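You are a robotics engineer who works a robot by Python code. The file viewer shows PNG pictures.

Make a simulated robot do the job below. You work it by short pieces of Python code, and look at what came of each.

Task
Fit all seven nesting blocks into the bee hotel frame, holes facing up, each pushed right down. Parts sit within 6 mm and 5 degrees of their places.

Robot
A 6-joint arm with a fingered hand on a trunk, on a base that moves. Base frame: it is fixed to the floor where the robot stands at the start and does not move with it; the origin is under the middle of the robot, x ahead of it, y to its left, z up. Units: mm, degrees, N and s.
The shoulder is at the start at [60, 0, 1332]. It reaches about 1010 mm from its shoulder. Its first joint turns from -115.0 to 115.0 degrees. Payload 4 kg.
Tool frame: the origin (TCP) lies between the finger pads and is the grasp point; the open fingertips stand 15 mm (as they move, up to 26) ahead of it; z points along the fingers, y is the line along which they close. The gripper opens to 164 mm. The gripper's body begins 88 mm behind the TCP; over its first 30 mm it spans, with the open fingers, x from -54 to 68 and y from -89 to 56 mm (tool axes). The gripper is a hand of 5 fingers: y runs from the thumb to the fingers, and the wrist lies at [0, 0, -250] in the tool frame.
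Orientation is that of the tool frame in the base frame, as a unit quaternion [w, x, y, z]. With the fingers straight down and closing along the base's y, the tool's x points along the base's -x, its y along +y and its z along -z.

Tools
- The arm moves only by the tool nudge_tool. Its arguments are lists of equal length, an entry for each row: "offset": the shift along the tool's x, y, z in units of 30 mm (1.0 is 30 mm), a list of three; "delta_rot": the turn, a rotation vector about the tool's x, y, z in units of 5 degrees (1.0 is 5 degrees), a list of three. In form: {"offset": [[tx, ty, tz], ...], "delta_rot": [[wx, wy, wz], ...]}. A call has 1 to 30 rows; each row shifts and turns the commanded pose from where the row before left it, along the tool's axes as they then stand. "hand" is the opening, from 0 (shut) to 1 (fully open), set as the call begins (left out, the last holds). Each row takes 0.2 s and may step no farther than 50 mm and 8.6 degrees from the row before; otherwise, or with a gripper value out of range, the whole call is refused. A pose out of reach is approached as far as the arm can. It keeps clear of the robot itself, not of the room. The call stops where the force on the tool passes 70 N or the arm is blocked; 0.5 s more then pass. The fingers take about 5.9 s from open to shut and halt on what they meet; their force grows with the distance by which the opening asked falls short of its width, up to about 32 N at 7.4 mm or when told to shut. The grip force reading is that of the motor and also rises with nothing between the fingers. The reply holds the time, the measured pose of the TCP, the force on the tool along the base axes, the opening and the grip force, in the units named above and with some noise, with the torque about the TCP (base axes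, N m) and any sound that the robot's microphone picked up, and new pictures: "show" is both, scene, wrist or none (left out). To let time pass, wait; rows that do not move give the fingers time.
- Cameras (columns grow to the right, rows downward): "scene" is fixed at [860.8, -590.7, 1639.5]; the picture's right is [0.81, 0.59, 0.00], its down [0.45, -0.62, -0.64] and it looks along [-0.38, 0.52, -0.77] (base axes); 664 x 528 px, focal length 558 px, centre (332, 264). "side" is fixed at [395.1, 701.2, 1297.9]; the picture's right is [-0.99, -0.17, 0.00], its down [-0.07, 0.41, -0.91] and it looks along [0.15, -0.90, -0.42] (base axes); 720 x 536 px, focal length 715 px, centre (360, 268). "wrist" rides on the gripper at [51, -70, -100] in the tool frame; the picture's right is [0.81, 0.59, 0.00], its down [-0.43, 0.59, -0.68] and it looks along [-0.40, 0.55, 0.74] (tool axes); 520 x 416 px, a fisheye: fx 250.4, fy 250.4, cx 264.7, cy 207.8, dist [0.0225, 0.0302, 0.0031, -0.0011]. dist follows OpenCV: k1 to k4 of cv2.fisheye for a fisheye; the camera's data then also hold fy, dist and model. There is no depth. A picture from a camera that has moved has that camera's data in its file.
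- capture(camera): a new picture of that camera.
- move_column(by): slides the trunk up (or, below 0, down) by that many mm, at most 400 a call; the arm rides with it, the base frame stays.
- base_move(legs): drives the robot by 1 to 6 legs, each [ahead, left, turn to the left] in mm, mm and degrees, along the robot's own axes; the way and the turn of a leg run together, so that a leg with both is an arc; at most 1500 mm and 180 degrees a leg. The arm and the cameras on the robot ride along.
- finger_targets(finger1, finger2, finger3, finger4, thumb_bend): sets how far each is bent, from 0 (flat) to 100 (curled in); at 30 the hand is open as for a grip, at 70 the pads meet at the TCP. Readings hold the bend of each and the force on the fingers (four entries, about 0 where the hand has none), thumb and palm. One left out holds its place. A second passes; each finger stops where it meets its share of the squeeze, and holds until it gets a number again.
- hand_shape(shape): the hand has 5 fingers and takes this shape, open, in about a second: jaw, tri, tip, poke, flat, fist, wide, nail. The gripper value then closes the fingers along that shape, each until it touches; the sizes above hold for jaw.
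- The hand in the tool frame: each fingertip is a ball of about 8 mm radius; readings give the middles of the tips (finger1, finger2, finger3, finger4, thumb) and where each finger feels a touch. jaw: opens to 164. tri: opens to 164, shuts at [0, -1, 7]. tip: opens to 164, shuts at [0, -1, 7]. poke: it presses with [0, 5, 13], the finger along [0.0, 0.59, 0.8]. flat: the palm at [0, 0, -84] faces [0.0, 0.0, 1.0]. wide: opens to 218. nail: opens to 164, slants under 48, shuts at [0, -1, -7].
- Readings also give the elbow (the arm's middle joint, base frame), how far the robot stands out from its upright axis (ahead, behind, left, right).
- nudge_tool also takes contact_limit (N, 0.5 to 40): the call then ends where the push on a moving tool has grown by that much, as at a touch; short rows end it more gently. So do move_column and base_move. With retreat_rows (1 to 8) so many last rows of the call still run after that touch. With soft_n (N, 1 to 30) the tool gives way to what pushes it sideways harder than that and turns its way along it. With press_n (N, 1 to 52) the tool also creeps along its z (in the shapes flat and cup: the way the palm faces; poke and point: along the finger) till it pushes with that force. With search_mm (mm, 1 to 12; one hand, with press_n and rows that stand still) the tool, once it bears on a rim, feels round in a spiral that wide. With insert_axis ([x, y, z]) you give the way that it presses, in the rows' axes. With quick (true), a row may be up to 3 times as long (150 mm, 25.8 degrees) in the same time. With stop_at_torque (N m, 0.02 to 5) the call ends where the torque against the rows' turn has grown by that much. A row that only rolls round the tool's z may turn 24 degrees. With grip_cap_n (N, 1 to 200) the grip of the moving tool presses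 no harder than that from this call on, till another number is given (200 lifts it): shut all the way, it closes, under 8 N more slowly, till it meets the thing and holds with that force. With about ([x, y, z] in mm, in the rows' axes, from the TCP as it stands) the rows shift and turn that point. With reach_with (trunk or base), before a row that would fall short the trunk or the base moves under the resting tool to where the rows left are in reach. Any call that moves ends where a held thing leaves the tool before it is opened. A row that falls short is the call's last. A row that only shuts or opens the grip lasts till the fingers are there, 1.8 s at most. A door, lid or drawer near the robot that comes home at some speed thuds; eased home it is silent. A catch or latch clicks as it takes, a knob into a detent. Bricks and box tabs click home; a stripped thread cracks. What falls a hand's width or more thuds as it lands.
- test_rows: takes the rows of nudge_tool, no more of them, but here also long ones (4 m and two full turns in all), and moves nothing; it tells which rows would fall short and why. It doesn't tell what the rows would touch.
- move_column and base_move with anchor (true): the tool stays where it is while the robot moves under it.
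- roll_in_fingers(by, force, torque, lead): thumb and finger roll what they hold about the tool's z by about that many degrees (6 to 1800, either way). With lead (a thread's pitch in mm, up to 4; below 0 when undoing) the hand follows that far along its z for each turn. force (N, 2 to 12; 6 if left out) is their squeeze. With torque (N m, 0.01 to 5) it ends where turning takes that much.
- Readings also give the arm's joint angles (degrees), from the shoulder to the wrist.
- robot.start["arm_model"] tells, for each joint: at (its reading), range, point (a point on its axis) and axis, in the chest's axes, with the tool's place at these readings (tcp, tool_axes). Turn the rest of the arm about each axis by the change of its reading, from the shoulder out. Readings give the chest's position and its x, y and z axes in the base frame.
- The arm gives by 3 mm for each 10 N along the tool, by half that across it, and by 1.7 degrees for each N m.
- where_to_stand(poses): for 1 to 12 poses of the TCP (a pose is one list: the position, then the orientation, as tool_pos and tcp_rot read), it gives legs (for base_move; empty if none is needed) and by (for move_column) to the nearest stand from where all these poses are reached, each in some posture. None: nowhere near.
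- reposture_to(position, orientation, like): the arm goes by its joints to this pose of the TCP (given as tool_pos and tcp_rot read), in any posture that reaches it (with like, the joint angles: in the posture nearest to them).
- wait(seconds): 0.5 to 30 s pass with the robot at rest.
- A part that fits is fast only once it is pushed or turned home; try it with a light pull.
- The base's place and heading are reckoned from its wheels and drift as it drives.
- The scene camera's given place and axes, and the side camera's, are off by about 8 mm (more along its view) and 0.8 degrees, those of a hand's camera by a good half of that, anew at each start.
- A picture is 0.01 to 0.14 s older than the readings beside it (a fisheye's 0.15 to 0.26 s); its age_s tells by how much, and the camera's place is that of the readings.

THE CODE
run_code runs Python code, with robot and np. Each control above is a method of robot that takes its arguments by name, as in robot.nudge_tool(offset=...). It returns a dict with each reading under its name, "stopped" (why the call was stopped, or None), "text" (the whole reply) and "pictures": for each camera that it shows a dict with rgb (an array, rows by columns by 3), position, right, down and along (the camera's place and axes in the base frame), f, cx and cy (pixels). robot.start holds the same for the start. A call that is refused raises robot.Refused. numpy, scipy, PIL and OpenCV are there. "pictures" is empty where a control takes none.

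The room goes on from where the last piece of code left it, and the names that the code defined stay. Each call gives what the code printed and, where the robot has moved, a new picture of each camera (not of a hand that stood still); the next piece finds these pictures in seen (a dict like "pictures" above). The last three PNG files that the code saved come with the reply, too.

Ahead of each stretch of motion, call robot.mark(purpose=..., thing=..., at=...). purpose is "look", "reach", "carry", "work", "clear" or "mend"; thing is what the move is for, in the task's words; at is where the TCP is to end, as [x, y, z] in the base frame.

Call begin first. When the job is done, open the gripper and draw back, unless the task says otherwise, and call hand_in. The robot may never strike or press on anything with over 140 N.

Request:
begin()

```text
The code runs in /workdir/runs/start0.
t: 0.0
tool_pos: [358.5, -334.3, 1135.3]
tcp_rot: [0.0, 0.0, 1.0, 0.0]
force: [0.5, 0.6, 0.5]
moment: [0.01, 0.01, -0.01]
width: 163.9
finger_force: 0.0
shape: jaw
bend: [30.0, 30.0, 30.0, 30.0, 30.0]
finger forces: [0.1, 0.0, 0.0, 0.1, 0.0, 0.0]
fingertips: [[84.9, -28.2, 7.3], [52.9, 73.2, 7.4], [-53.3, 73.6, 6.7], [-85.2, -28.1, 6.8], [0.0, -90.4, 7.2]]
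joint angles: [48.3, 17.7, 0.0, 119.4, 0.0, 42.9, -138.3]
elbow: [155.1, -110.3, 1655.1]
trunk travel left (down, up): [-860.0, 130.0]
robot x, y, heading: [2.4, -1.9, -0.0]
stands out: [456.0, 308.0, 308.0, 434.0]
chest position: [1.4, -0.3, 1332.2]
chest axes: [[1.0, 0.0, -0.0007], [0.0, 1.0, 0.0003], [0.0007, -0.0003, 1.0]]
at 0 s; pictures: scene, wrist, side
```

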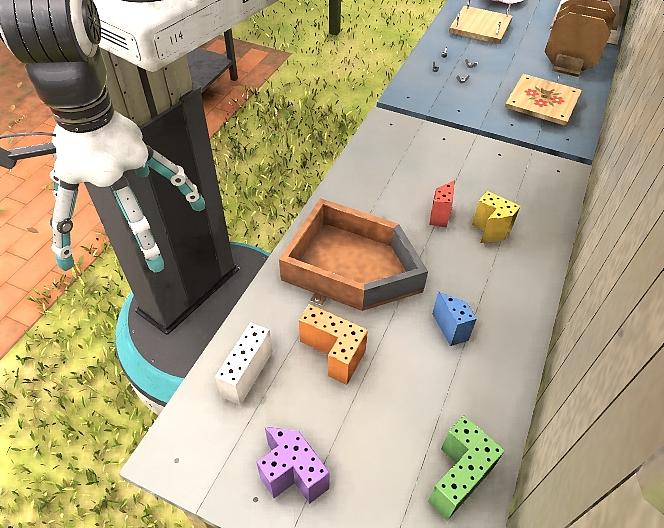

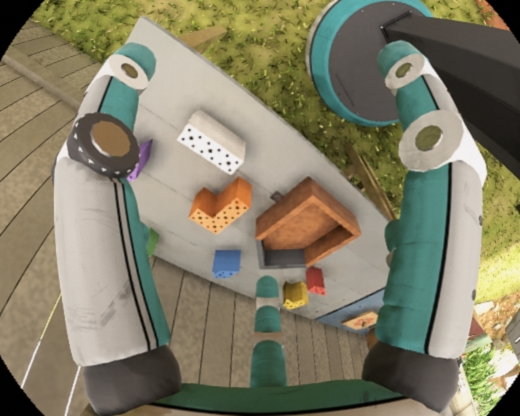

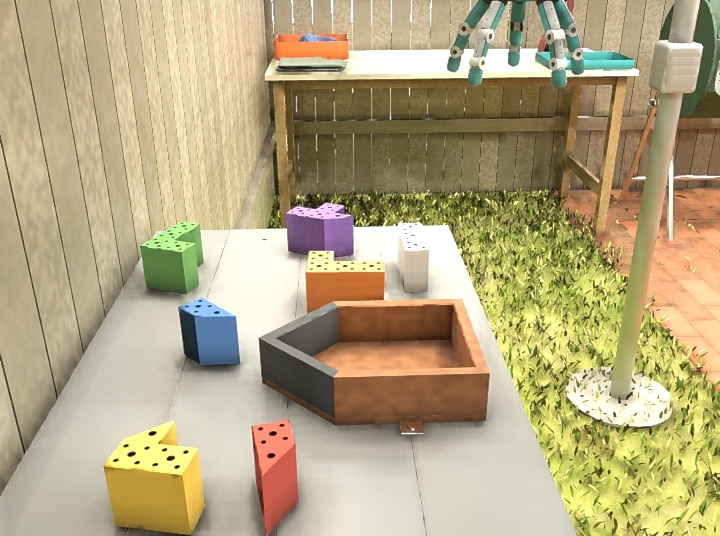

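```python
import numpy as np, cv2, pickle
from PIL import Image
print(robot.start.keys())
for k,v in robot.start.items():
    if k not in('pictures','text'): print(k,v)
P=robot.start['pictures']
for k,v in P.items():
    print(k,{a:(b if a!='rgb' else b.shape) for a,b in v.items()})
def crop(img,x0,y0,x1,y1,s,name,interp=cv2.INTER_CUBIC):
    c=cv2.resize(np.ascontiguousarray(img[y0:y1,x0:x1]),None,fx=s,fy=s,interpolation=interp)
    Image.fromarray(np.clip(c,0,255).astype(np.uint8)).save(name)
crop(P['scene']['rgb'],200,160,540,528,3,'a.png')
crop(P['side']['rgb'],90,190,510,536,3,'b.png')
```

```text
dict_keys(['stopped', 'text', 't', 'tool_pos', 'tcp_rot', 'force', 'moment', 'width', 'finger_force', 'shape', 'bend', 'finger forces', 'fingertips', 'joint angles', 'elbow', 'trunk travel left (down, up)', 'robot x, y, heading', 'stands out', 'chest position', 'chest axes', 'pictures', 'arm_model'])
stopped None
t 0.0
tool_pos [358.5, -334.3, 1135.3]
tcp_rot [0.0, 0.0, 1.0, 0.0]
force [0.5, 0.6, 0.5]
moment [0.01, 0.01, -0.01]
width 163.9
finger_force 0.0
shape jaw
bend [30.0, 30.0, 30.0, 30.0, 30.0]
finger forces [0.1, 0.0, 0.0, 0.1, 0.0, 0.0]
fingertips [[84.9, -28.2, 7.3], [52.9, 73.2, 7.4], [-53.3, 73.6, 6.7], [-85.2, -28.1, 6.8], [0.0, -90.4, 7.2]]
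joint angles [48.3, 17.7, 0.0, 119.4, 0.0, 42.9, -138.3]
elbow [155.1, -110.3, 1655.1]
trunk travel left (down, up) [-860.0, 130.0]
robot x, y, heading [2.4, -1.9, -0.0]
stands out [456.0, 308.0, 308.0, 434.0]
chest position [1.4, -0.3, 1332.2]
chest axes [[1.0, 0.0, -0.0007], [0.0, 1.0, 0.0003], [0.0007, -0.0003, 1.0]]
arm_model {'at': [48.26, 17.69, 0.0, 119.37, -0.01, 42.94, -138.26], 'range': [[-112.0, 112.0], [-18.0, 155.0], [0.0, 0.0], [2.0, 147.0], [-164.0, 164.0], [-81.0, 81.0], [-172.0, 172.0]], 'point': [[59.1, 0.4, -99.6], [59.1, 0.5, 0.4], [80.4, -23.5, 101.2], [154.9, -107.1, 324.7], [232.6, -194.2, 256.7], [357.4, -334.0, 55.6], [357.4, -334.0, -14.4]], 'axis': [[0.0007, -0.0003, -1.0], [0.7462, 0.6657, 0.0003], [0.0, 0.0, 0.0], [0.7462, 0.6657, 0.0003], [0.4541, -0.5086, -0.7315], [0.7462, 0.6658, 0.0002], [0.0007, -0.0004, -1.0]], 'slides': [False, False, False, False, False, False, False], 'tcp': [357.6, -334.1, -194.4], 'tool_axes': [[-1.0, 0.0, -0.0007], [0.0, 1.0, -0.0004], [0.0007, -0.0004, -1.0]]}
scene {'position': array([ 860.8, -590.7, 1639.5]), 'right': array([0.8094, 0.5873, 0.    ]), 'down': array([ 0.4507, -0.6211, -0.6411]), 'along': array([-0.3765,  0.5189, -0.7675]), 'f': 558.2, 'cx': 332.0, 'cy': 264.0, 'age_s': 0.134, 'rgb': (528, 664, 3)}
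wrist {'position': array([ 307.7, -404.6, 1237.2]), 'right': array([-0.8095,  0.5872,  0.0012]), 'down': array([0.4327, 0.595 , 0.6773]), 'along': array([ 0.397 ,  0.5488, -0.7358]), 'f': 250.4, 'cx': 264.7, 'cy': 207.8, 'fy': 250.4, 'dist': array([ 0.0225,  0.0302,  0.0031, -0.0011]), 'model': 'fisheye', 'age_s': 0.187, 'rgb': (416, 520, 3)}
side {'position': array([ 395.1,  701.2, 1297.9]), 'right': array([-0.9857, -0.1686,  0.    ]), 'down': array([-0.0702,  0.4104, -0.9092]), 'along': array([ 0.1533, -0.8962, -0.4164]), 'f': 714.7, 'cx': 360.0, 'cy': 268.0, 'age_s': 0.127, 'rgb': (536, 720, 3)}
at 0 s; pictures: a.png, b.png
```

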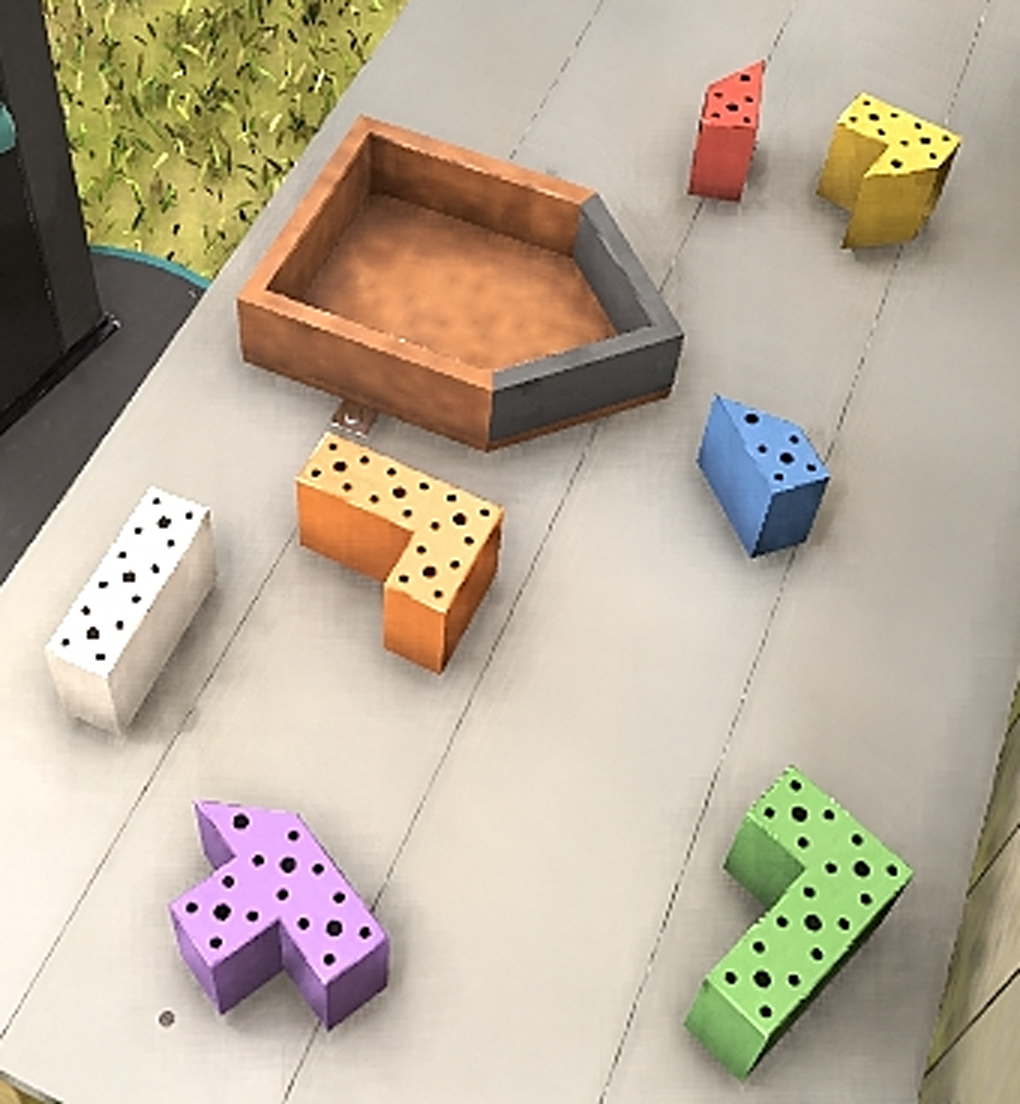

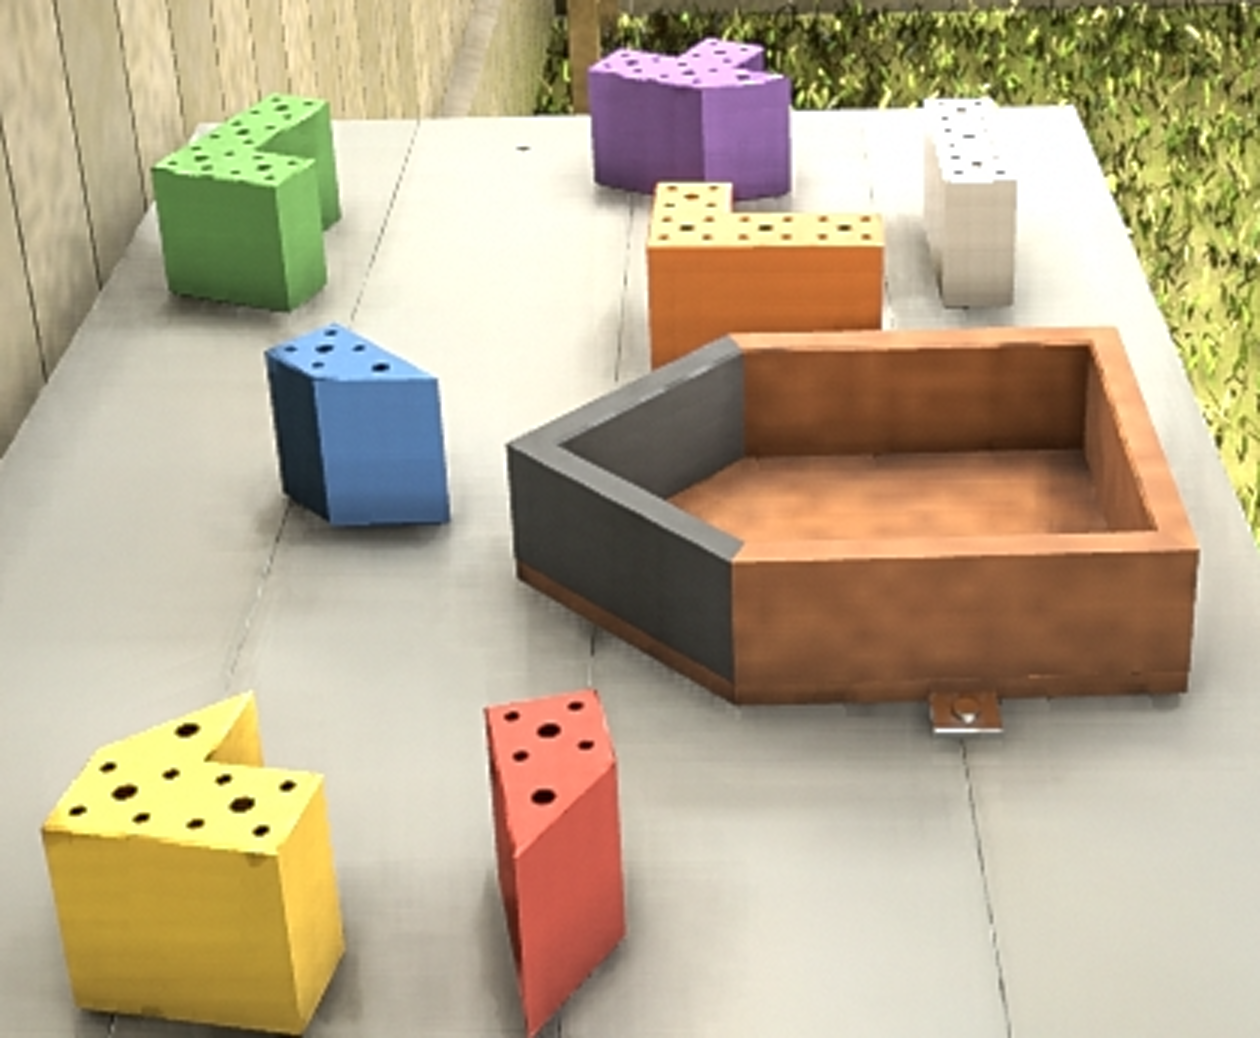

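```python
import time
def avgcap(cam,n=6):
    ims=[];
    for i in range(n):
        r=robot.capture(camera=cam); p=r['pictures'][cam]; ims.append(p['rgb'].astype(np.float32))
    q=dict(p); q['rgb']=np.mean(ims,0); q['sd']=np.std(ims,0).mean(); 
    return q,r
A={}
for c in ('scene','side','wrist'):
    A[c],r=avgcap(c,5); print(c,A[c]['sd'],A[c]['position'],A[c]['along'])
print(r['text'])
def gcrop(img,x0,y0,x1,y1,s,step=10):
    c=cv2.resize(np.ascontiguousarray(img[y0:y1,x0:x1]).astype(np.float32),None,fx=s,fy=s,interpolation=cv2.INTER_CUBIC)
    c=np.clip(c,0,255).astype(np.uint8).copy()
    return c
crop(A['wrist']['rgb'],110,90,390,340,4,'a.png')
crop(A['scene']['rgb'],270,190,440,320,7,'b.png')
```

```text
scene 0.6697186 [ 860.8 -590.7 1639.5] [-0.3765  0.5189 -0.7675]
side 0.67986083 [ 395.1  701.2 1297.9] [ 0.1533 -0.8962 -0.4164]
wrist 5.525855 [ 307.7 -404.6 1237.2] [ 0.397   0.5488 -0.7358]
taken
at 0 s; pictures: a.png, b.png
```

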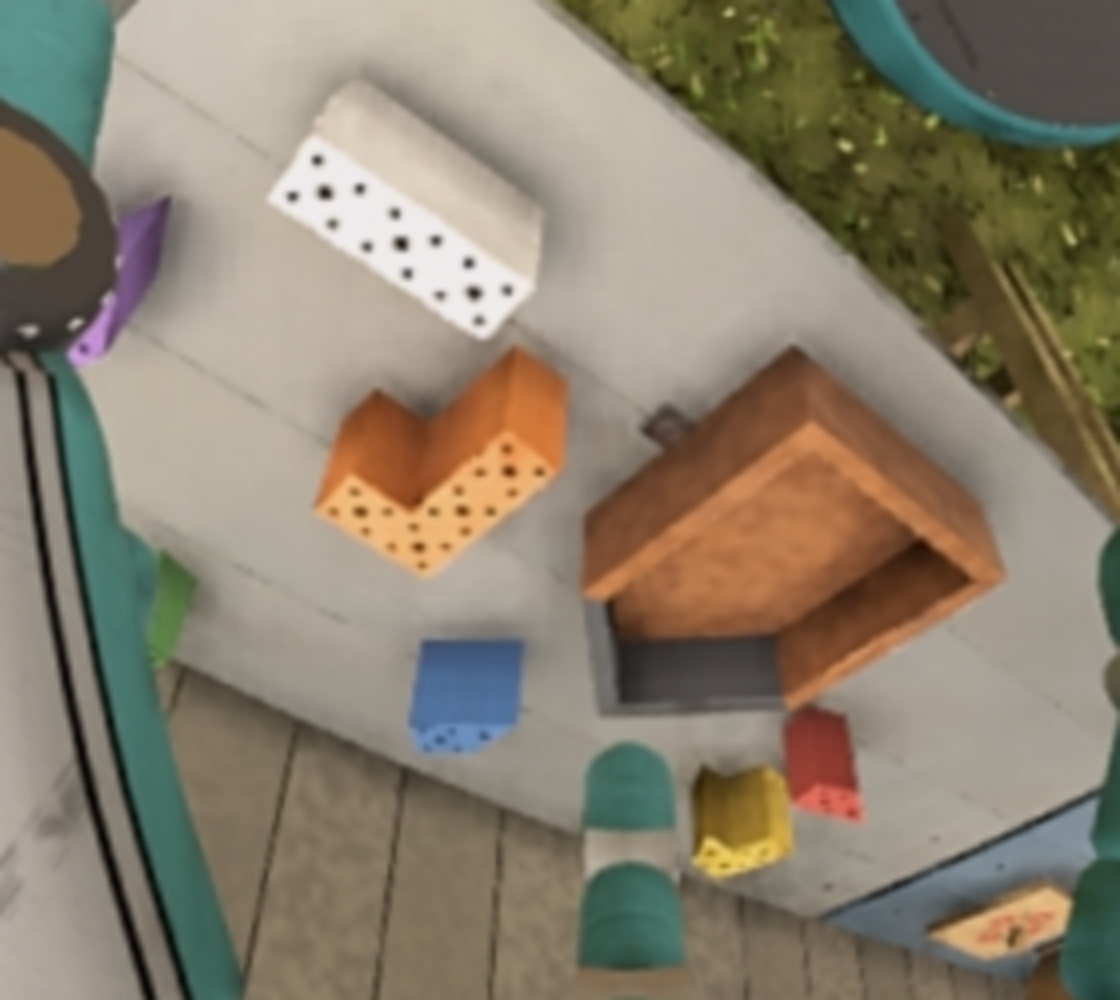

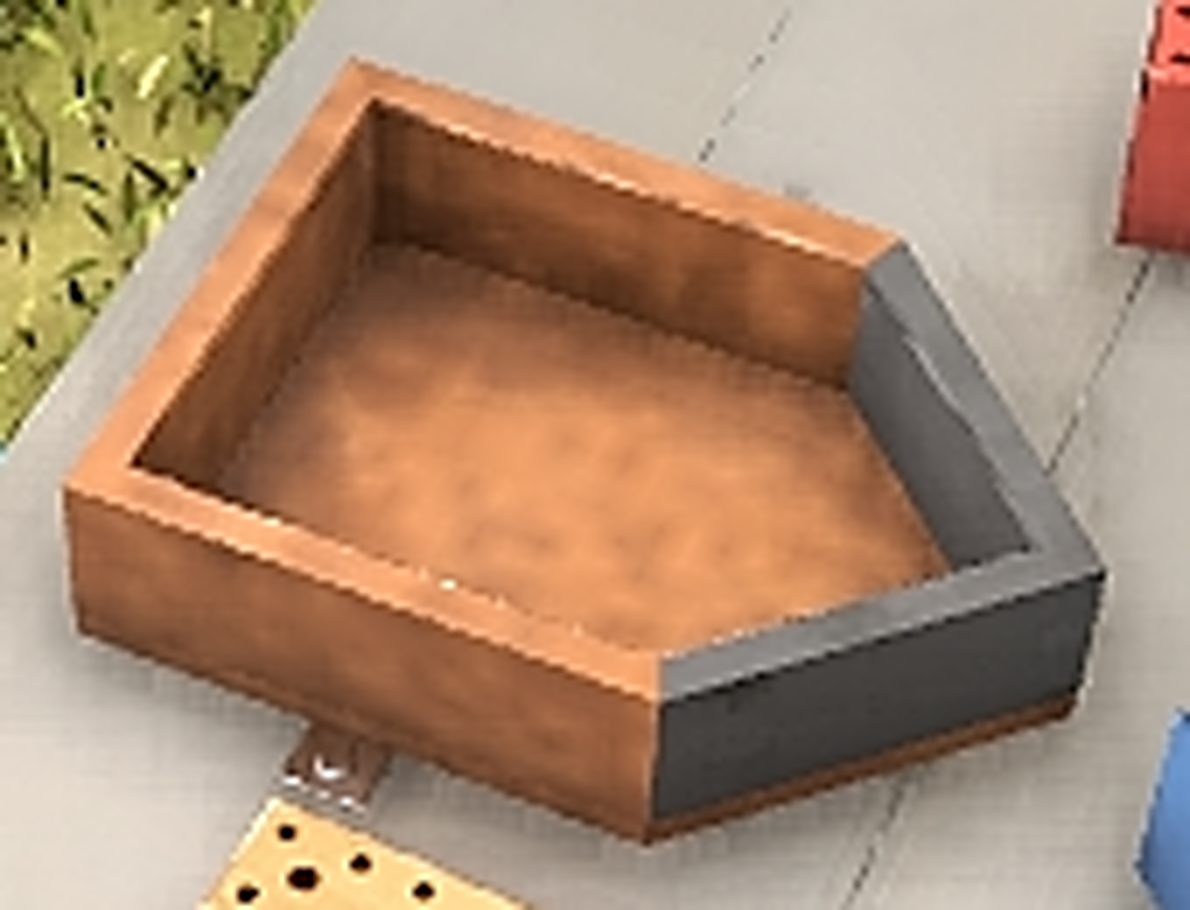

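```python
from scipy.spatial.transform import Rotation as Rot
from scipy.optimize import least_squares
def camR(p): 
    M=np.array([p['right'],p['down'],p['along']],float).T
    U,_,Vt=np.linalg.svd(M); return U@Vt
def mkcam(p,d=np.zeros(6)):
    # d: shift (camera axes, mm), rotation (camera axes, deg)
    R=camR(p); c=dict(pos=np.array(p['position'],float)+R@d[:3],R=R@Rot.from_rotvec(np.radians(d[3:6])).as_matrix(),f=p['f'],cx=p['cx'],cy=p['cy'],dist=p.get('dist',None))
    return c
def proj(c,X):
    X=np.atleast_2d(X); Y=(X-c['pos'])@c['R']
    if c['dist'] is None:
        return np.c_[c['cx']+c['f']*Y[:,0]/Y[:,2],c['cy']+c['f']*Y[:,1]/Y[:,2]]
    r=np.hypot(Y[:,0],Y[:,1])+1e-12; th=np.arctan2(r,Y[:,2]); k=c['dist']
    td=th*(1+k[0]*th**2+k[1]*th**4+k[2]*th**6+k[3]*th**8)
    return np.c_[c['cx']+c['f']*td*Y[:,0]/r,c['cy']+c['f']*td*Y[:,1]/r]
def rays(c,uv):
    uv=np.atleast_2d(uv).astype(float); x=(uv[:,0]-c['cx'])/c['f']; y=(uv[:,1]-c['cy'])/c['f']
    if c['dist'] is None: D=np.c_[x,y,np.ones(len(x))]
    else:
        td=np.hypot(x,y)+1e-12; th=td.copy(); k=c['dist']
        for i in range(20):
            g=th*(1+k[0]*th**2+k[1]*th**4+k[2]*th**6+k[3]*th**8)-td
            th-=g/(1+3*k[0]*th**2+5*k[1]*th**4+7*k[2]*th**6+9*k[3]*th**8)
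        D=np.c_[np.sin(th)*x/td,np.sin(th)*y/td,np.cos(th)]
    D=D@c['R'].T; return D/np.linalg.norm(D,axis=1)[:,None]
def onz(c,uv,z):
    D=rays(c,uv); t=(z-c['pos'][2])/D[:,2]; return c['pos']+D*t[:,None]
def tri(cs,uvs):
    M=np.zeros((3,3));b=np.zeros(3)
    for c,uv in zip(cs,uvs):
        d=rays(c,uv)[0]; Q=np.eye(3)-np.outer(d,d); M+=Q; b+=Q@c['pos']
    X=np.linalg.solve(M,b); return X,[np.round(proj(c,X)[0]-uv,1) for c,uv in zip(cs,uvs)]
S3=lambda u,v:np.array([200+u/3,160+v/3]); D3=lambda u,v:np.array([90+u/3,190+v/3]); S7=lambda u,v:np.array([270+u/7,190+v/7]); W4=lambda u,v:np.array([110+u/4,90+v/4])
cs,cd,cw=mkcam(A['scene']),mkcam(A['side']),mkcam(A['wrist'])
np.set_printoptions(precision=2,suppress=True,linewidth=150)
for n,a,b in [('fr',S7(352,58),D3(1198,548)),('fr',S7(900,238),D3(733,561)),('fr',S7(1106,572),D3(507,445)),('fr',S7(658,703),D3(730,335)),('fr',S7(63,485),D3(1115,327)),('frb',S7(1072,712),D3(518,578)),
  ('w',S3(152,487),D3(1017,180)),('w',S3(210,507),D3(944,182)),('w',S3(108,674),D3(923,99)),('red',S3(765,60),D3(516,856)),('y',S3(961,137),D3(42,829))]:
    print(n,*tri([cs,cd],[a,b]))
tops=dict(white=[(152,487),(210,507),(108,674),(48,650)],orange=[(330,432),(503,503),(444,611),(385,586),(415,532),(297,481)],
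purple=[(195,800),(297,814),(388,935),(330,980),(281,916),(215,965),(170,905),(235,856)],green=[(790,765),(914,872),(762,1035),(702,977),(804,869),(745,815)],
blue=[(717,394),(797,420),(830,474),(773,493)],red=[(765,60),(755,125),(702,124),(709,85)],yellow=[(863,93),(961,137),(939,170),(863,177),(886,146),(838,124)])
```

```text
fr [369.61  44.93 880.96] [array([-0.6, -0.4]), array([-1.3,  0.5])]
fr [530.47  76.95 878.83] [array([-0.6, -0.2]), array([-1. ,  0.2])]
fr [633.29   9.42 877.15] [array([-0.3, -0.1]), array([-0.5,  0.1])]
fr [565.93 -92.23 879.18] [array([-0.3, -0.1]), array([-0.5,  0.1])]
fr [ 404.83 -124.24  880.63] [array([-0.3, -0.2]), array([-0.5,  0.2])]
frb [631.92  10.32 816.68] [array([-0.2, -0.1]), array([-0.3,  0. ])]
w [ 457.73 -259.05  888.29] [array([-0.2, -0.1]), array([-0.2,  0.1])]
w [ 491.89 -250.62  888.54] [array([0.1, 0.1]), array([ 0.1, -0. ])]
w [ 515.04 -356.09  890.1 ] [array([0.1, 0.1]), array([ 0.1, -0. ])]
red [559.78 243.44 884.44] [array([-0.9, -0.2]), array([-2.1,  0.3])]
y [697.76 253.41 883.05] [array([-0.3,  0. ]), array([-0.7, -0. ])]
at 0 s; pictures: none, as the robot has not moved
```

```python
for k,v in tops.items():
    X=onz(cs,np.array([S3(*p) for p in v]),887)[:,:2]
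    E=np.roll(X,-1,0)-X
    print(k); print(np.c_[X,np.linalg.norm(E,axis=1),np.degrees(np.arctan2(E[:,1],E[:,0]))])
X=onz(cs,np.array([S7(*p) for p in [(374,98),(864,268),(1032,548),(663,660),(130,465)]]),879)[:,:2];E=np.roll(X,-1,0)-X
print(np.c_[X,np.linalg.norm(E,axis=1),np.degrees(np.arctan2(E[:,1],E[:,0]))])
def ortho(c,img,z,x0,x1,y0,y1,s):
    # picture: right = +x, up = +y
    xs=x0+(np.arange(int((x1-x0)*s))+.5)/s; ys=y1-(np.arange(int((y1-y0)*s))+.5)/s
    G=np.stack(np.meshgrid(xs,ys),-1).reshape(-1,2); uv=proj(c,np.c_[G,np.full(len(G),z)])-.5
    m=uv.reshape(len(ys),len(xs),2).astype(np.float32)
    return np.clip(cv2.remap(img.astype(np.float32),m[...,0],m[...,1],cv2.INTER_CUBIC),0,255).astype(np.uint8)
Image.fromarray(ortho(cs,A['scene']['rgb'],887,330,900,-480,320,1.6)).save('a.png')
```

```text
white
[[ 457.4  -258.47   34.6    14.27]
 [ 490.92 -249.94  107.58  -77.93]
 [ 513.41 -355.14   34.21 -166.87]
 [ 480.1  -362.92  106.89  102.26]]
orange
[[ 512.85 -173.24  104.64    9.48]
 [ 616.06 -156.     73.2   -80.61]
 [ 628.01 -228.22   33.48 -169.9 ]
 [ 595.05 -234.09   36.23  100.3 ]
 [ 588.57 -198.44   71.25 -171.03]
 [ 518.2  -209.55   36.7    98.38]]
purple
[[ 590.87 -379.84   48.78   27.87]
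 [ 633.99 -357.04   70.73  -16.81]
 [ 701.7  -377.5    32.12 -106.33]
 [ 692.67 -408.33   36.19  164.93]
 [ 657.72 -398.92   35.56 -106.49]
 [ 647.63 -433.01   34.67  165.74]
 [ 614.02 -424.47   36.02   75.02]
 [ 623.34 -389.68   33.92  163.15]]
green
[[ 809.49 -199.57   71.42  -10.82]
 [ 879.64 -212.97  106.94 -102.12]
 [ 857.19 -317.53   33.52  169.2 ]
 [ 824.26 -311.25   71.35   78.7 ]
 [ 838.25 -241.28   34.94  168.43]
 [ 804.02 -234.27   35.14   81.03]]
blue
[[ 673.07  -24.51   45.93   12.78]
 [ 717.87  -14.35   38.21  -35.22]
 [ 749.09  -36.38   34.9  -123.39]
 [ 729.88  -65.52   70.06  144.18]]
red
[[ 562.5   241.21   64.4   -67.77]
 [ 586.86  181.6    34.13 -145.59]
 [ 558.7   162.31   38.1   112.36]
 [ 544.2   197.54   47.35   67.27]]
yellow
[[ 629.92  250.2    69.17   -0.69]
 [ 699.08  249.37   35.96  -88.38]
 [ 700.1   213.42   49.38 -136.87]
 [ 664.07  179.66   33.91   90.6 ]
 [ 663.71  213.56   33.9   179.4 ]
 [ 629.82  213.92   36.28   89.83]]
[[ 384.62   37.1   147.16    9.66]
 [ 529.69   61.8   103.41  -33.97]
 [ 615.45    4.03  100.85 -123.31]
 [ 560.07  -80.26  148.49 -169.25]
 [ 414.19 -107.96  148.04  101.52]]
at 0 s; pictures: a.png
```

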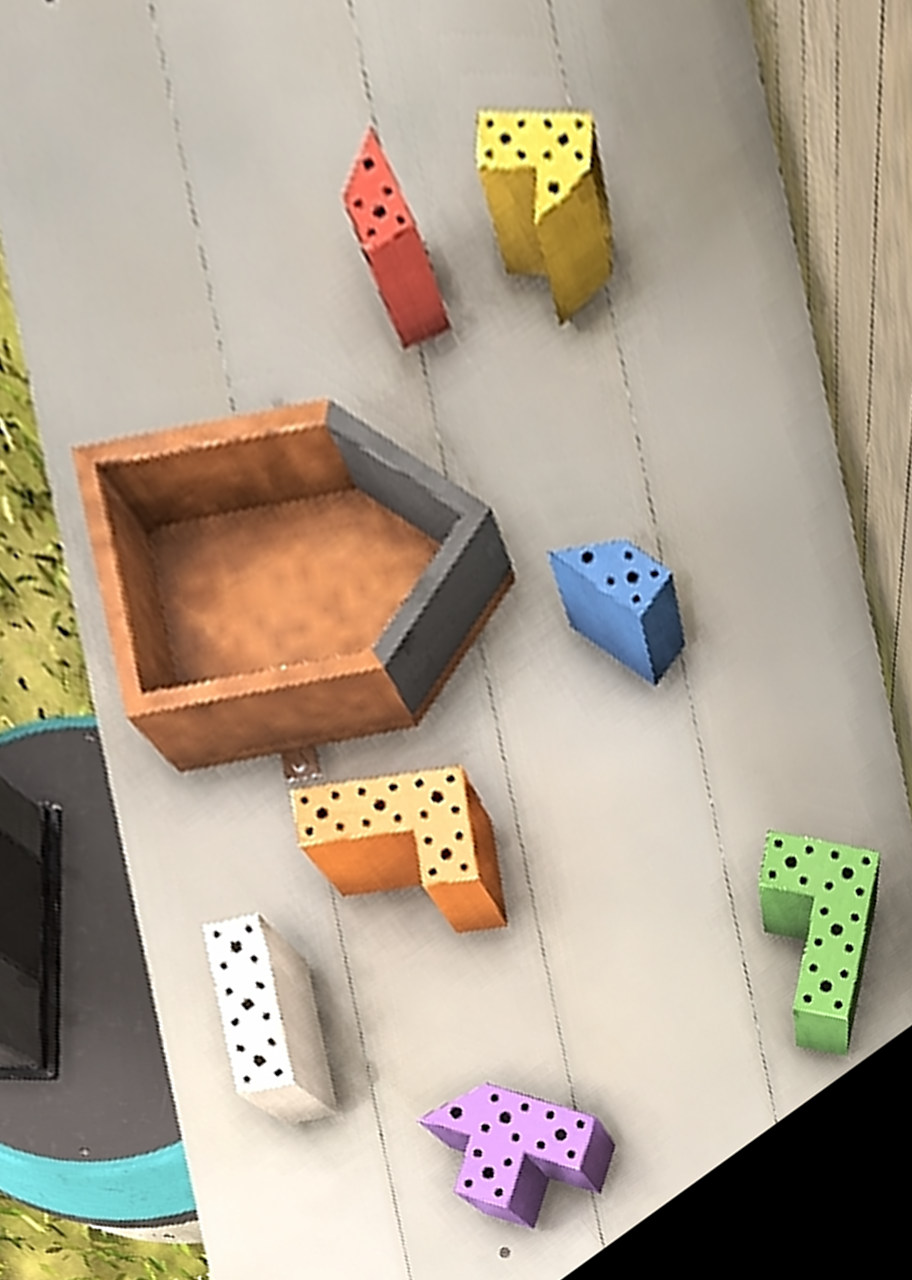

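```python
POLY=dict(white=[(3,1),(3,0),(0,0),(0,1)],orange=[(0,2),(3,2),(3,0),(2,0),(2,1),(0,1)],purple=[(0,1),(1,2),(3,2),(3,1),(2,1),(2,0),(1,0),(1,1)],
green=[(0,3),(2,3),(2,0),(1,0),(1,2),(0,2)],blue=[(0,0),(1,1),(2,1),(2,0)],red=[(0,1),(2,1),(2,0),(1,0)],yellow=[(0,2),(2,2),(2,1),(1,0),(1,1),(0,1)])
FR=[(0,4),(4,4),(6,2),(4,0),(0,0)]
POLY={k:np.array(v,float) for k,v in POLY.items()}; FR=np.array(FR,float)
def R2(a): a=np.radians(a); return np.array([[np.cos(a),-np.sin(a)],[np.sin(a),np.cos(a)]])
pts=[(i+a,j+b) for i in range(-4,10) for j in range(-4,8) for a,b in[(.5,.2),(.8,.5),(.5,.8),(.2,.5)]]
def cover(p): 
    c=p.astype(np.float32); return frozenset(i for i,q in enumerate(pts) if cv2.pointPolygonTest(c,q,False)>0)
full=cover(FR); opts={}
for k,p in POLY.items():
    n=len(cover(p)); o={}
    for r in (0,90,180,270):
        for i in range(-1,8):
            for j in range(-1,6):
                s=cover(np.round(p@R2(r).T)+[i,j])
                if len(s)==n and s<=full and s not in o: o[s]=(r,i,j)
    opts[k]=o
sols=[]
def rec(rem,left,cur):
    if not left: sols.append(dict(cur)); return
    m=max(rem)
    for k in left:
        for s,v in opts[k].items():
            if m in s and s<=rem: cur[k]=v; rec(rem-s,[x for x in left if x!=k],cur); del cur[k]
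rec(full,list(POLY),{})
print(len(sols))
COL=dict(white=(235,235,235),orange=(240,140,40),purple=(170,90,220),green=(90,190,80),blue=(70,130,220),red=(220,60,50),yellow=(235,210,50))
im=np.full((340*((len(sols)+2)//3),1380,3),255,np.uint8)
for n,s in enumerate(sols):
    print(s)
    for k,(r,i,j) in s.items():
        q=(POLY[k]@R2(r).T+[i,j])*[70,-70]+[20+460*(n%3),310+340*(n//3)]
        cv2.fillPoly(im,[np.round(q).astype(np.int32)],COL[k]); cv2.polylines(im,[np.round(q).astype(np.int32)],True,(0,0,0),2)
Image.fromarray(im).save('a.png')
```

```text
1
{'red': (180, 6, 3), 'blue': (180, 6, 2), 'yellow': (90, 5, 2), 'purple': (180, 5, 2), 'green': (0, 1, 1), 'orange': (270, 0, 3), 'white': (90, 1, 1)}
at 0 s; pictures: a.png
```

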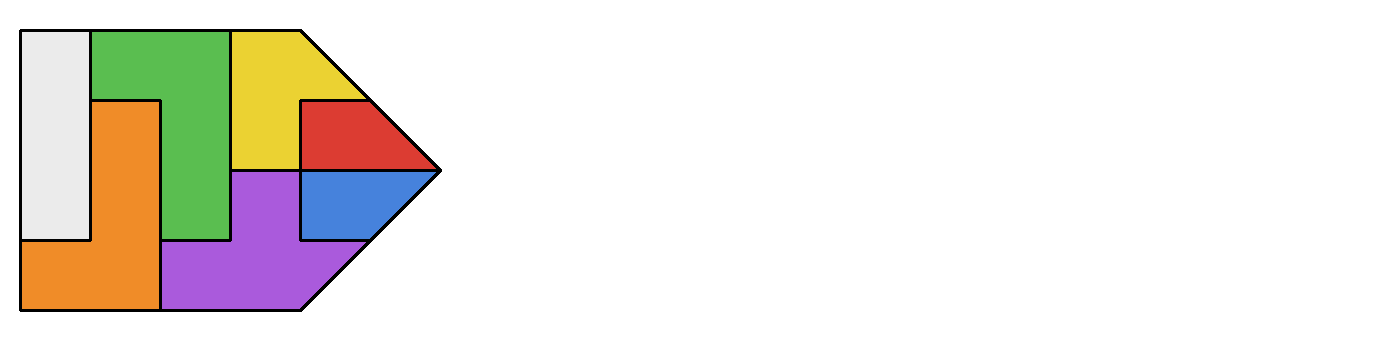

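```python
SOL=sols[0]
def inset(p,d):
    # p clockwise polygon (mm); d>0 moves the sides inward
    e=np.roll(p,-1,0)-p; e=e/np.linalg.norm(e,axis=1)[:,None]; n=np.c_[e[:,1],-e[:,0]]; m=np.roll(n,1,0)
    return p+d*(n+m)/(1+(n*m).sum(1))[:,None]
PAR={};PRI={}
def addpar(k,v,sd=None,mu=None):
    PAR[k]=np.atleast_1d(np.array(v,float)).copy()
    if sd is not None: PRI[k]=(PAR[k].copy() if mu is None else np.array(mu,float),np.broadcast_to(np.array(sd,float),PAR[k].shape).copy())
addpar('scene',np.zeros(6),[5,5,9,.5,.5,.5]);addpar('side',np.zeros(6),[5,5,9,.5,.5,.5]);addpar('wrist',np.zeros(6),[3,3,5,.3,.3,.3])
addpar('cell',36,2);addpar('ins',1,1);addpar('H',70,5);addpar('zt',818,20);addpar('fdim',[1.5,12,62,8],[2,3,5,4])
addpar('frame',[415,-106,10.5],[30,30,10])
for k,v in tops.items():
    X=onz(cs,np.array([S3(*p) for p in v]),887)[:,:2]; L=inset(POLY[k]*36,1)
    best=min((least_squares(lambda q:(L@R2(q[2]).T+q[:2]-X).ravel(),[*X[0],a]) for a in(0,120,-120)),key=lambda r:r.cost)
    q=best.x; q[2]=(q[2]+180)%360-180; addpar(k+'0',q,[30,30,10]); print(k,q,np.sqrt(2*best.cost/len(X)))
def q2R(q): return Rot.from_quat([q[1],q[2],q[3],q[0]]).as_matrix()
def vcam(v,P=PAR):
    c=mkcam(v['p'],P[v['cam']])
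    if v.get('nz') in P:
        d=P[v['nz']]; Rn=Rot.from_rotvec(np.radians(d[3:])).as_matrix(); c['R']=Rn@c['R']; c['pos']=Rn@(c['pos']-v['T'])+v['T']+d[:3]
    return c
def objT(key,v,P=PAR):
    q=P[key]
    if len(q)==3:
        z=P['zt'][0]+(P['fdim'][3] if '_in' in key else 0)
        R=np.eye(3);R[:2,:2]=R2(q[2]); return R,np.array([q[0],q[1],z])
    R=Rot.from_euler('ZYX',q[3:6],degrees=True).as_matrix(); t=q[:3]-R@np.array([0,0,P['H'][0]])
    if '_h' in key:   # in the hand: pose in the tool frame flipped about y
        Rt=v['R']@np.diag([-1,1,-1]); T=v['T']
        if v.get('nz') in P:
            d=P[v['nz']]; Rt=Rot.from_rotvec(np.radians(d[3:])).as_matrix()@Rt; T=T+d[:3]
        return Rt@R,Rt@t+T
    return R,t
def lverts(name,P=PAR):
    c=P['cell'][0]
    Z=lambda p,z:np.c_[p,np.full(len(p),z)]
    if name=='frame':
        g,w,h,f=P['fdim']; I=inset(FR*c,-g); O=inset(FR*c,-g-w)
        return np.vstack([Z(O,h),Z(O,0),Z(I,h),Z(I,f)])
    L=inset(POLY[name]*c,P['ins'][0]); return np.vstack([Z(L,P['H'][0]),Z(L,0)])
def wverts(name,key,v,P=PAR):
    R,t=objT(key,v,P); return lverts(name,P)@R.T+t
def edges(name):
    n=5 if name=='frame' else len(POLY[name]); E=[]
    for o in ((0,10) if name=='frame' else (0,)):
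        for i in range(n): E+=[(o+i,o+(i+1)%n),(o+n+i,o+n+(i+1)%n),(o+i,o+n+i)]
    return E
def earclip(p):
    idx=list(range(len(p)));T=[]
    cr=lambda a,b:a[0]*b[1]-a[1]*b[0]
    while len(idx)>3:
        for k in range(len(idx)):
            a,b,c=idx[k-1],idx[k],idx[(k+1)%len(idx)]
            if cr(p[b]-p[a],p[c]-p[b])>=-1e-9: continue
            if any(all(cr(p[y]-p[x],p[j]-p[x])<=1e-9 for x,y in((a,b),(b,c),(c,a))) for j in idx if j not in(a,b,c)): continue
            T.append((a,b,c)); idx.pop(k); break
        else: break
    T.append(tuple(idx[:3])); return T
TRI={}
for k,p in POLY.items():
    n=len(p); T=earclip(inset(p*36,1))
    for i in range(n): j=(i+1)%n; T+=[(i,j,n+j),(i,n+j,n+i)]
    TRI[k]=np.array(T)
T=[]
for i in range(5):
    j=(i+1)%5
    for a,b in((0,5),(10,15),(0,10)): T+=[(a+i,a+j,b+j),(a+i,b+j,b+i)]
TRI['frame']=np.array(T)
def visible(C,X,tr,eps=0.3):
    D=C-X; L=np.linalg.norm(D,axis=1); D=D/L[:,None]
    e1=tr[:,1]-tr[:,0];e2=tr[:,2]-tr[:,0]
    h=np.cross(D[:,None],e2[None]);a=(h*e1[None]).sum(-1);a=np.where(abs(a)<1e-9,1e-9,a)
    s=X[:,None]-tr[None,:,0];u=(s*h).sum(-1)/a;q=np.cross(s,e1[None]);w=(q*D[:,None]).sum(-1)/a;t=(q*e2[None]).sum(-1)/a
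    return ~((u>=0)&(w>=0)&(u+w<=1)&(t>eps)&(t<L[:,None])).any(1)
def vtris(v): return np.vstack([wverts(n,k,v)[TRI[n]] for n,k in v['objs'].items()])
def samp(img,uv):
    m=(uv-.5).astype(np.float32); return cv2.remap(img,m[...,0],m[...,1],cv2.INTER_CUBIC,borderMode=cv2.BORDER_REPLICATE)
def find_edges(v,rng=3,step=3,thr=6):
    c=vcam(v); tr=vtris(v); img=v['p']['rgb'].astype(np.float32); Hh,Ww=img.shape[:2]; out={}; cand=[]
    for n,k in v['objs'].items():
        V=wverts(n,k,v)
        for (a,b) in edges(n):
            L=np.linalg.norm(np.diff(proj(c,V[[a,b]]),axis=0))
            m=int(min(max(L,4),400)); s=(np.arange(m)+.5)/m; X=V[a]+s[:,None]*(V[b]-V[a]); uv=proj(c,X)
            ok=visible(c['pos'],X,tr)&(uv[:,0]>6)&(uv[:,0]<Ww-6)&(uv[:,1]>6)&(uv[:,1]<Hh-6)
            cand.append((n,a,b,s[ok],X[ok],uv[ok],L,V))
    from scipy.spatial import cKDTree
    v['draw']=np.vstack([x[5] for x in cand]); ids=np.concatenate([np.full(len(x[3]),i) for i,x in enumerate(cand)]); tree=cKDTree(v['draw'])
    for i,(n,a,b,s,X,uv,L,V) in enumerate(cand):
        if len(s)<4 or n in v.get('skip',()): continue
        s,X,uv=s[1::step],X[1::step],uv[1::step]
        ok=np.array([all(ids[j]==i for j in l) for l in tree.query_ball_point(uv,3.0)])
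        if v.get('mask') is not None: ok&=~v['mask'][uv[:,1].astype(int),uv[:,0].astype(int)]
        if not ok.any(): continue
        s,X,uv=s[ok],X[ok],uv[ok]
        t=proj(c,X+1e-3*(V[b]-V[a]))-uv; t/=np.linalg.norm(t,axis=1)[:,None]; nr=np.c_[-t[:,1],t[:,0]]
        o=np.arange(-rng-1,rng+1.01,.125)
        pr=np.mean([samp(img,uv[:,None]+o[None,:,None]*nr[:,None]+w*t[:,None]) for w in(-1,0,1)],0)
        g=np.linalg.norm(pr[:,12:]-pr[:,:-12],axis=2)/1.5; oo=o[6:-6]
        j=(g*np.exp(-.5*(oo/(1.2*rng))**2)).argmax(1)
        for _ in range(8):
            ii=np.arange(len(j)); jl=np.maximum(j-1,0); jr=np.minimum(j+1,len(oo)-1)
            j=np.where(g[ii,jr]>g[ii,j],jr,np.where(g[ii,jl]>g[ii,j],jl,j))
        gm=g[np.arange(len(j)),j]; ok=(gm>thr)&(j>0)&(j<len(oo)-1)
        for q in np.where(ok)[0]: out.setdefault(n,[]).append((a,b,s[q],*(uv[q]+oo[j[q]]*nr[q]),*nr[q],min(1,gm[q]/25)))
    v['E']={n:np.array(x) for n,x in out.items()}
def vres(v,P=PAR,split=False):
    c=vcam(v,P); r={}
    for n,E in v.get('E',{}).items():
        V=wverts(n,v['objs'][n],v,P); a=E[:,0].astype(int);b=E[:,1].astype(int)
        r[n]=((proj(c,V[a]+E[:,2:3]*(V[b]-V[a]))-E[:,3:5])*E[:,5:7]).sum(1)*E[:,7]/0.5
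    for n,(ix,uv) in v.get('Hl',{}).items():
        R,t=objT(v['objs'][n],v,P); h=P['holes_'+n].reshape(-1,2)[ix]
        r['h_'+n]=((proj(c,np.c_[h,np.full(len(h),P['H'][0]+P['hz'][0])]@R.T+t)-uv)/0.25).ravel()
    if split: return r
    return np.concatenate(list(r.values())) if r else np.zeros(0)
def deps(v): return {v['cam'],v.get('nz'),'cell','ins','H','zt','fdim','hz',*v['objs'].values(),*['holes_'+n for n in v.get('Hl',{})]}
def solve(views,free,it=6):
    free=[k for k in dict.fromkeys(free) if k in PAR]; off=np.cumsum([0]+[len(PAR[k]) for k in free]); N=off[-1]
    for _ in range(it):
        Hh=np.zeros((N,N));g=np.zeros(N)
        for v in views:
            r0=vres(v)
            if not len(r0): continue
            d=deps(v); cols=[];J=[]
            for k,o in zip(free,off):
                if k in d:
                    for i in range(len(PAR[k])):
                        PAR[k][i]+=1e-3; J.append((vres(v)-r0)/1e-3); PAR[k][i]-=1e-3; cols.append(o+i)
            if not cols: continue
            J=np.array(J).T; w=1/(1+(r0/1.2)**2)
            Hh[np.ix_(cols,cols)]+=J.T@(J*w[:,None]); g[cols]+=J.T@(w*r0)
        for k,o in zip(free,off):
            mu,sd=PRI[k]; ix=np.arange(o,o+len(mu)); Hh[ix,ix]+=1/sd**2; g[ix]+=(PAR[k]-mu)/sd**2
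        dx=-np.linalg.solve(Hh,g)
        for k,o in zip(free,off): PAR[k]+=dx[o:o+len(PAR[k])]
        if abs(dx).max()<0.01: break
    sd=np.sqrt(np.diag(np.linalg.inv(Hh))); return {k:sd[o:o+len(PAR[k])] for k,o in zip(free,off)}
def overlay(v,name,box=None,s=3,pts=True):
    img=v['p']['rgb']; x0,y0,x1,y1=box or (0,0,img.shape[1],img.shape[0]); c=gcrop(img,x0,y0,x1,y1,s)
    for u in v['draw']: cv2.circle(c,tuple(np.round(((u-[x0,y0])*s-.5)*16).astype(int)),6,(0,255,255),-1,cv2.LINE_AA,4)
    if pts:
        for E in v['E'].values():
            for u in E[:,3:5]: cv2.circle(c,tuple(np.round(((u-[x0,y0])*s-.5)*16).astype(int)),16,(255,0,0),-1,cv2.LINE_AA,4)
        for ix,uv in v.get('Hl',{}).values():
            for u in uv: cv2.circle(c,tuple(np.round(((u-[x0,y0])*s-.5)*16).astype(int)),24,(0,255,0),-1,cv2.LINE_AA,4)
    Image.fromarray(c).save(name)
STATE={'frame':'frame',**{k:k+'0' for k in POLY}}
VIEWS=[dict(cam=c,p=A[c],objs=dict(STATE)) for c in('scene','side','wrist')]
VIEWS[2]['skip']=('green','purple')
GEO=['cell','ins','H','zt','fdim']
for rng in(5,4,3,2,2):
    for v in VIEWS: find_edges(v,rng)
    sd=solve(VIEWS,['scene','side','wrist']+list(STATE.values())+(GEO if rng<5 else ['zt']))
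for k in sd: print(k,PAR[k],sd[k])
for v in VIEWS: print(v['cam'],{k:(len(r),round(float(np.median(abs(r)))*.5,2)) for k,r in vres(v,split=True).items()})
overlay(VIEWS[0],'a.png',(200,160,540,528));overlay(VIEWS[1],'b.png',(90,190,510,536));overlay(VIEWS[2],'c.png',(110,90,390,340),4)
```

```text
white [ 514.56 -355.54  102.31] 0.8064072017410271
orange [ 522.62 -245.34    9.09] 1.576297300063733
purple [ 578.78 -414.78  -16.22] 0.8607111572761335
green [ 787.94 -304.78  -11.39] 0.8879451689745421
blue [670.02 -24.43 -34.48] 1.7493247715566929
red [528.3  229.72 -66.12] 2.392191151251131
yellow [627.66 177.94  -0.62] 1.248896449529181
scene [  4.69 -10.05   0.66  -0.34   0.03  -0.81] [3.16 2.61 5.45 0.05 0.12 0.14]
side [-0.69 -2.76  0.38 -0.16 -0.25  0.22] [3.62 3.33 6.25 0.02 0.16 0.08]
wrist [-1.78 -4.33  1.12 -0.01 -0.22  0.52] [2.49 2.49 3.4  0.07 0.13 0.14]
frame [ 419.16 -103.52   12.05] [2.42 2.8  0.18]
white0 [ 519.42 -351.4   102.17] [2.45 2.82 0.21]
orange0 [ 526.21 -239.31    9.38] [2.42 2.71 0.22]
purple0 [ 583.57 -407.68  -16.53] [2.57 2.98 0.24]
green0 [ 793.72 -294.25  -10.27] [3.18 2.94 0.2 ]
blue0 [671.87 -16.05 -34.57] [2.77 3.08 0.29]
red0 [527.52 235.46 -65.53] [2.74 3.96 0.23]
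yellow0 [627.29 186.43   0.61] [2.84 3.78 0.21]
cell [36.16] [0.24]
ins [0.55] [0.05]
H [68.4] [0.44]
zt [821.66] [3.44]
fdim [ 0.68 13.32 61.11  8.64] [0.17 0.12 0.4  0.23]
scene {'frame': (313, 0.12), 'white': (86, 0.24), 'orange': (89, 0.13), 'purple': (92, 0.14), 'green': (102, 0.13), 'blue': (56, 0.25), 'red': (24, 0.25), 'yellow': (46, 0.19)}
side {'frame': (440, 0.23), 'white': (53, 0.14), 'orange': (67, 0.25), 'purple': (72, 0.26), 'green': (104, 0.19), 'blue': (87, 0.14), 'red': (90, 0.2), 'yellow': (142, 0.25)}
wrist {'frame': (191, 0.12), 'white': (62, 0.17), 'orange': (69, 0.13), 'blue': (24, 0.22), 'red': (9, 0.25), 'yellow': (20, 0.14)}
at 0 s; pictures: a.png, b.png, c.png
```

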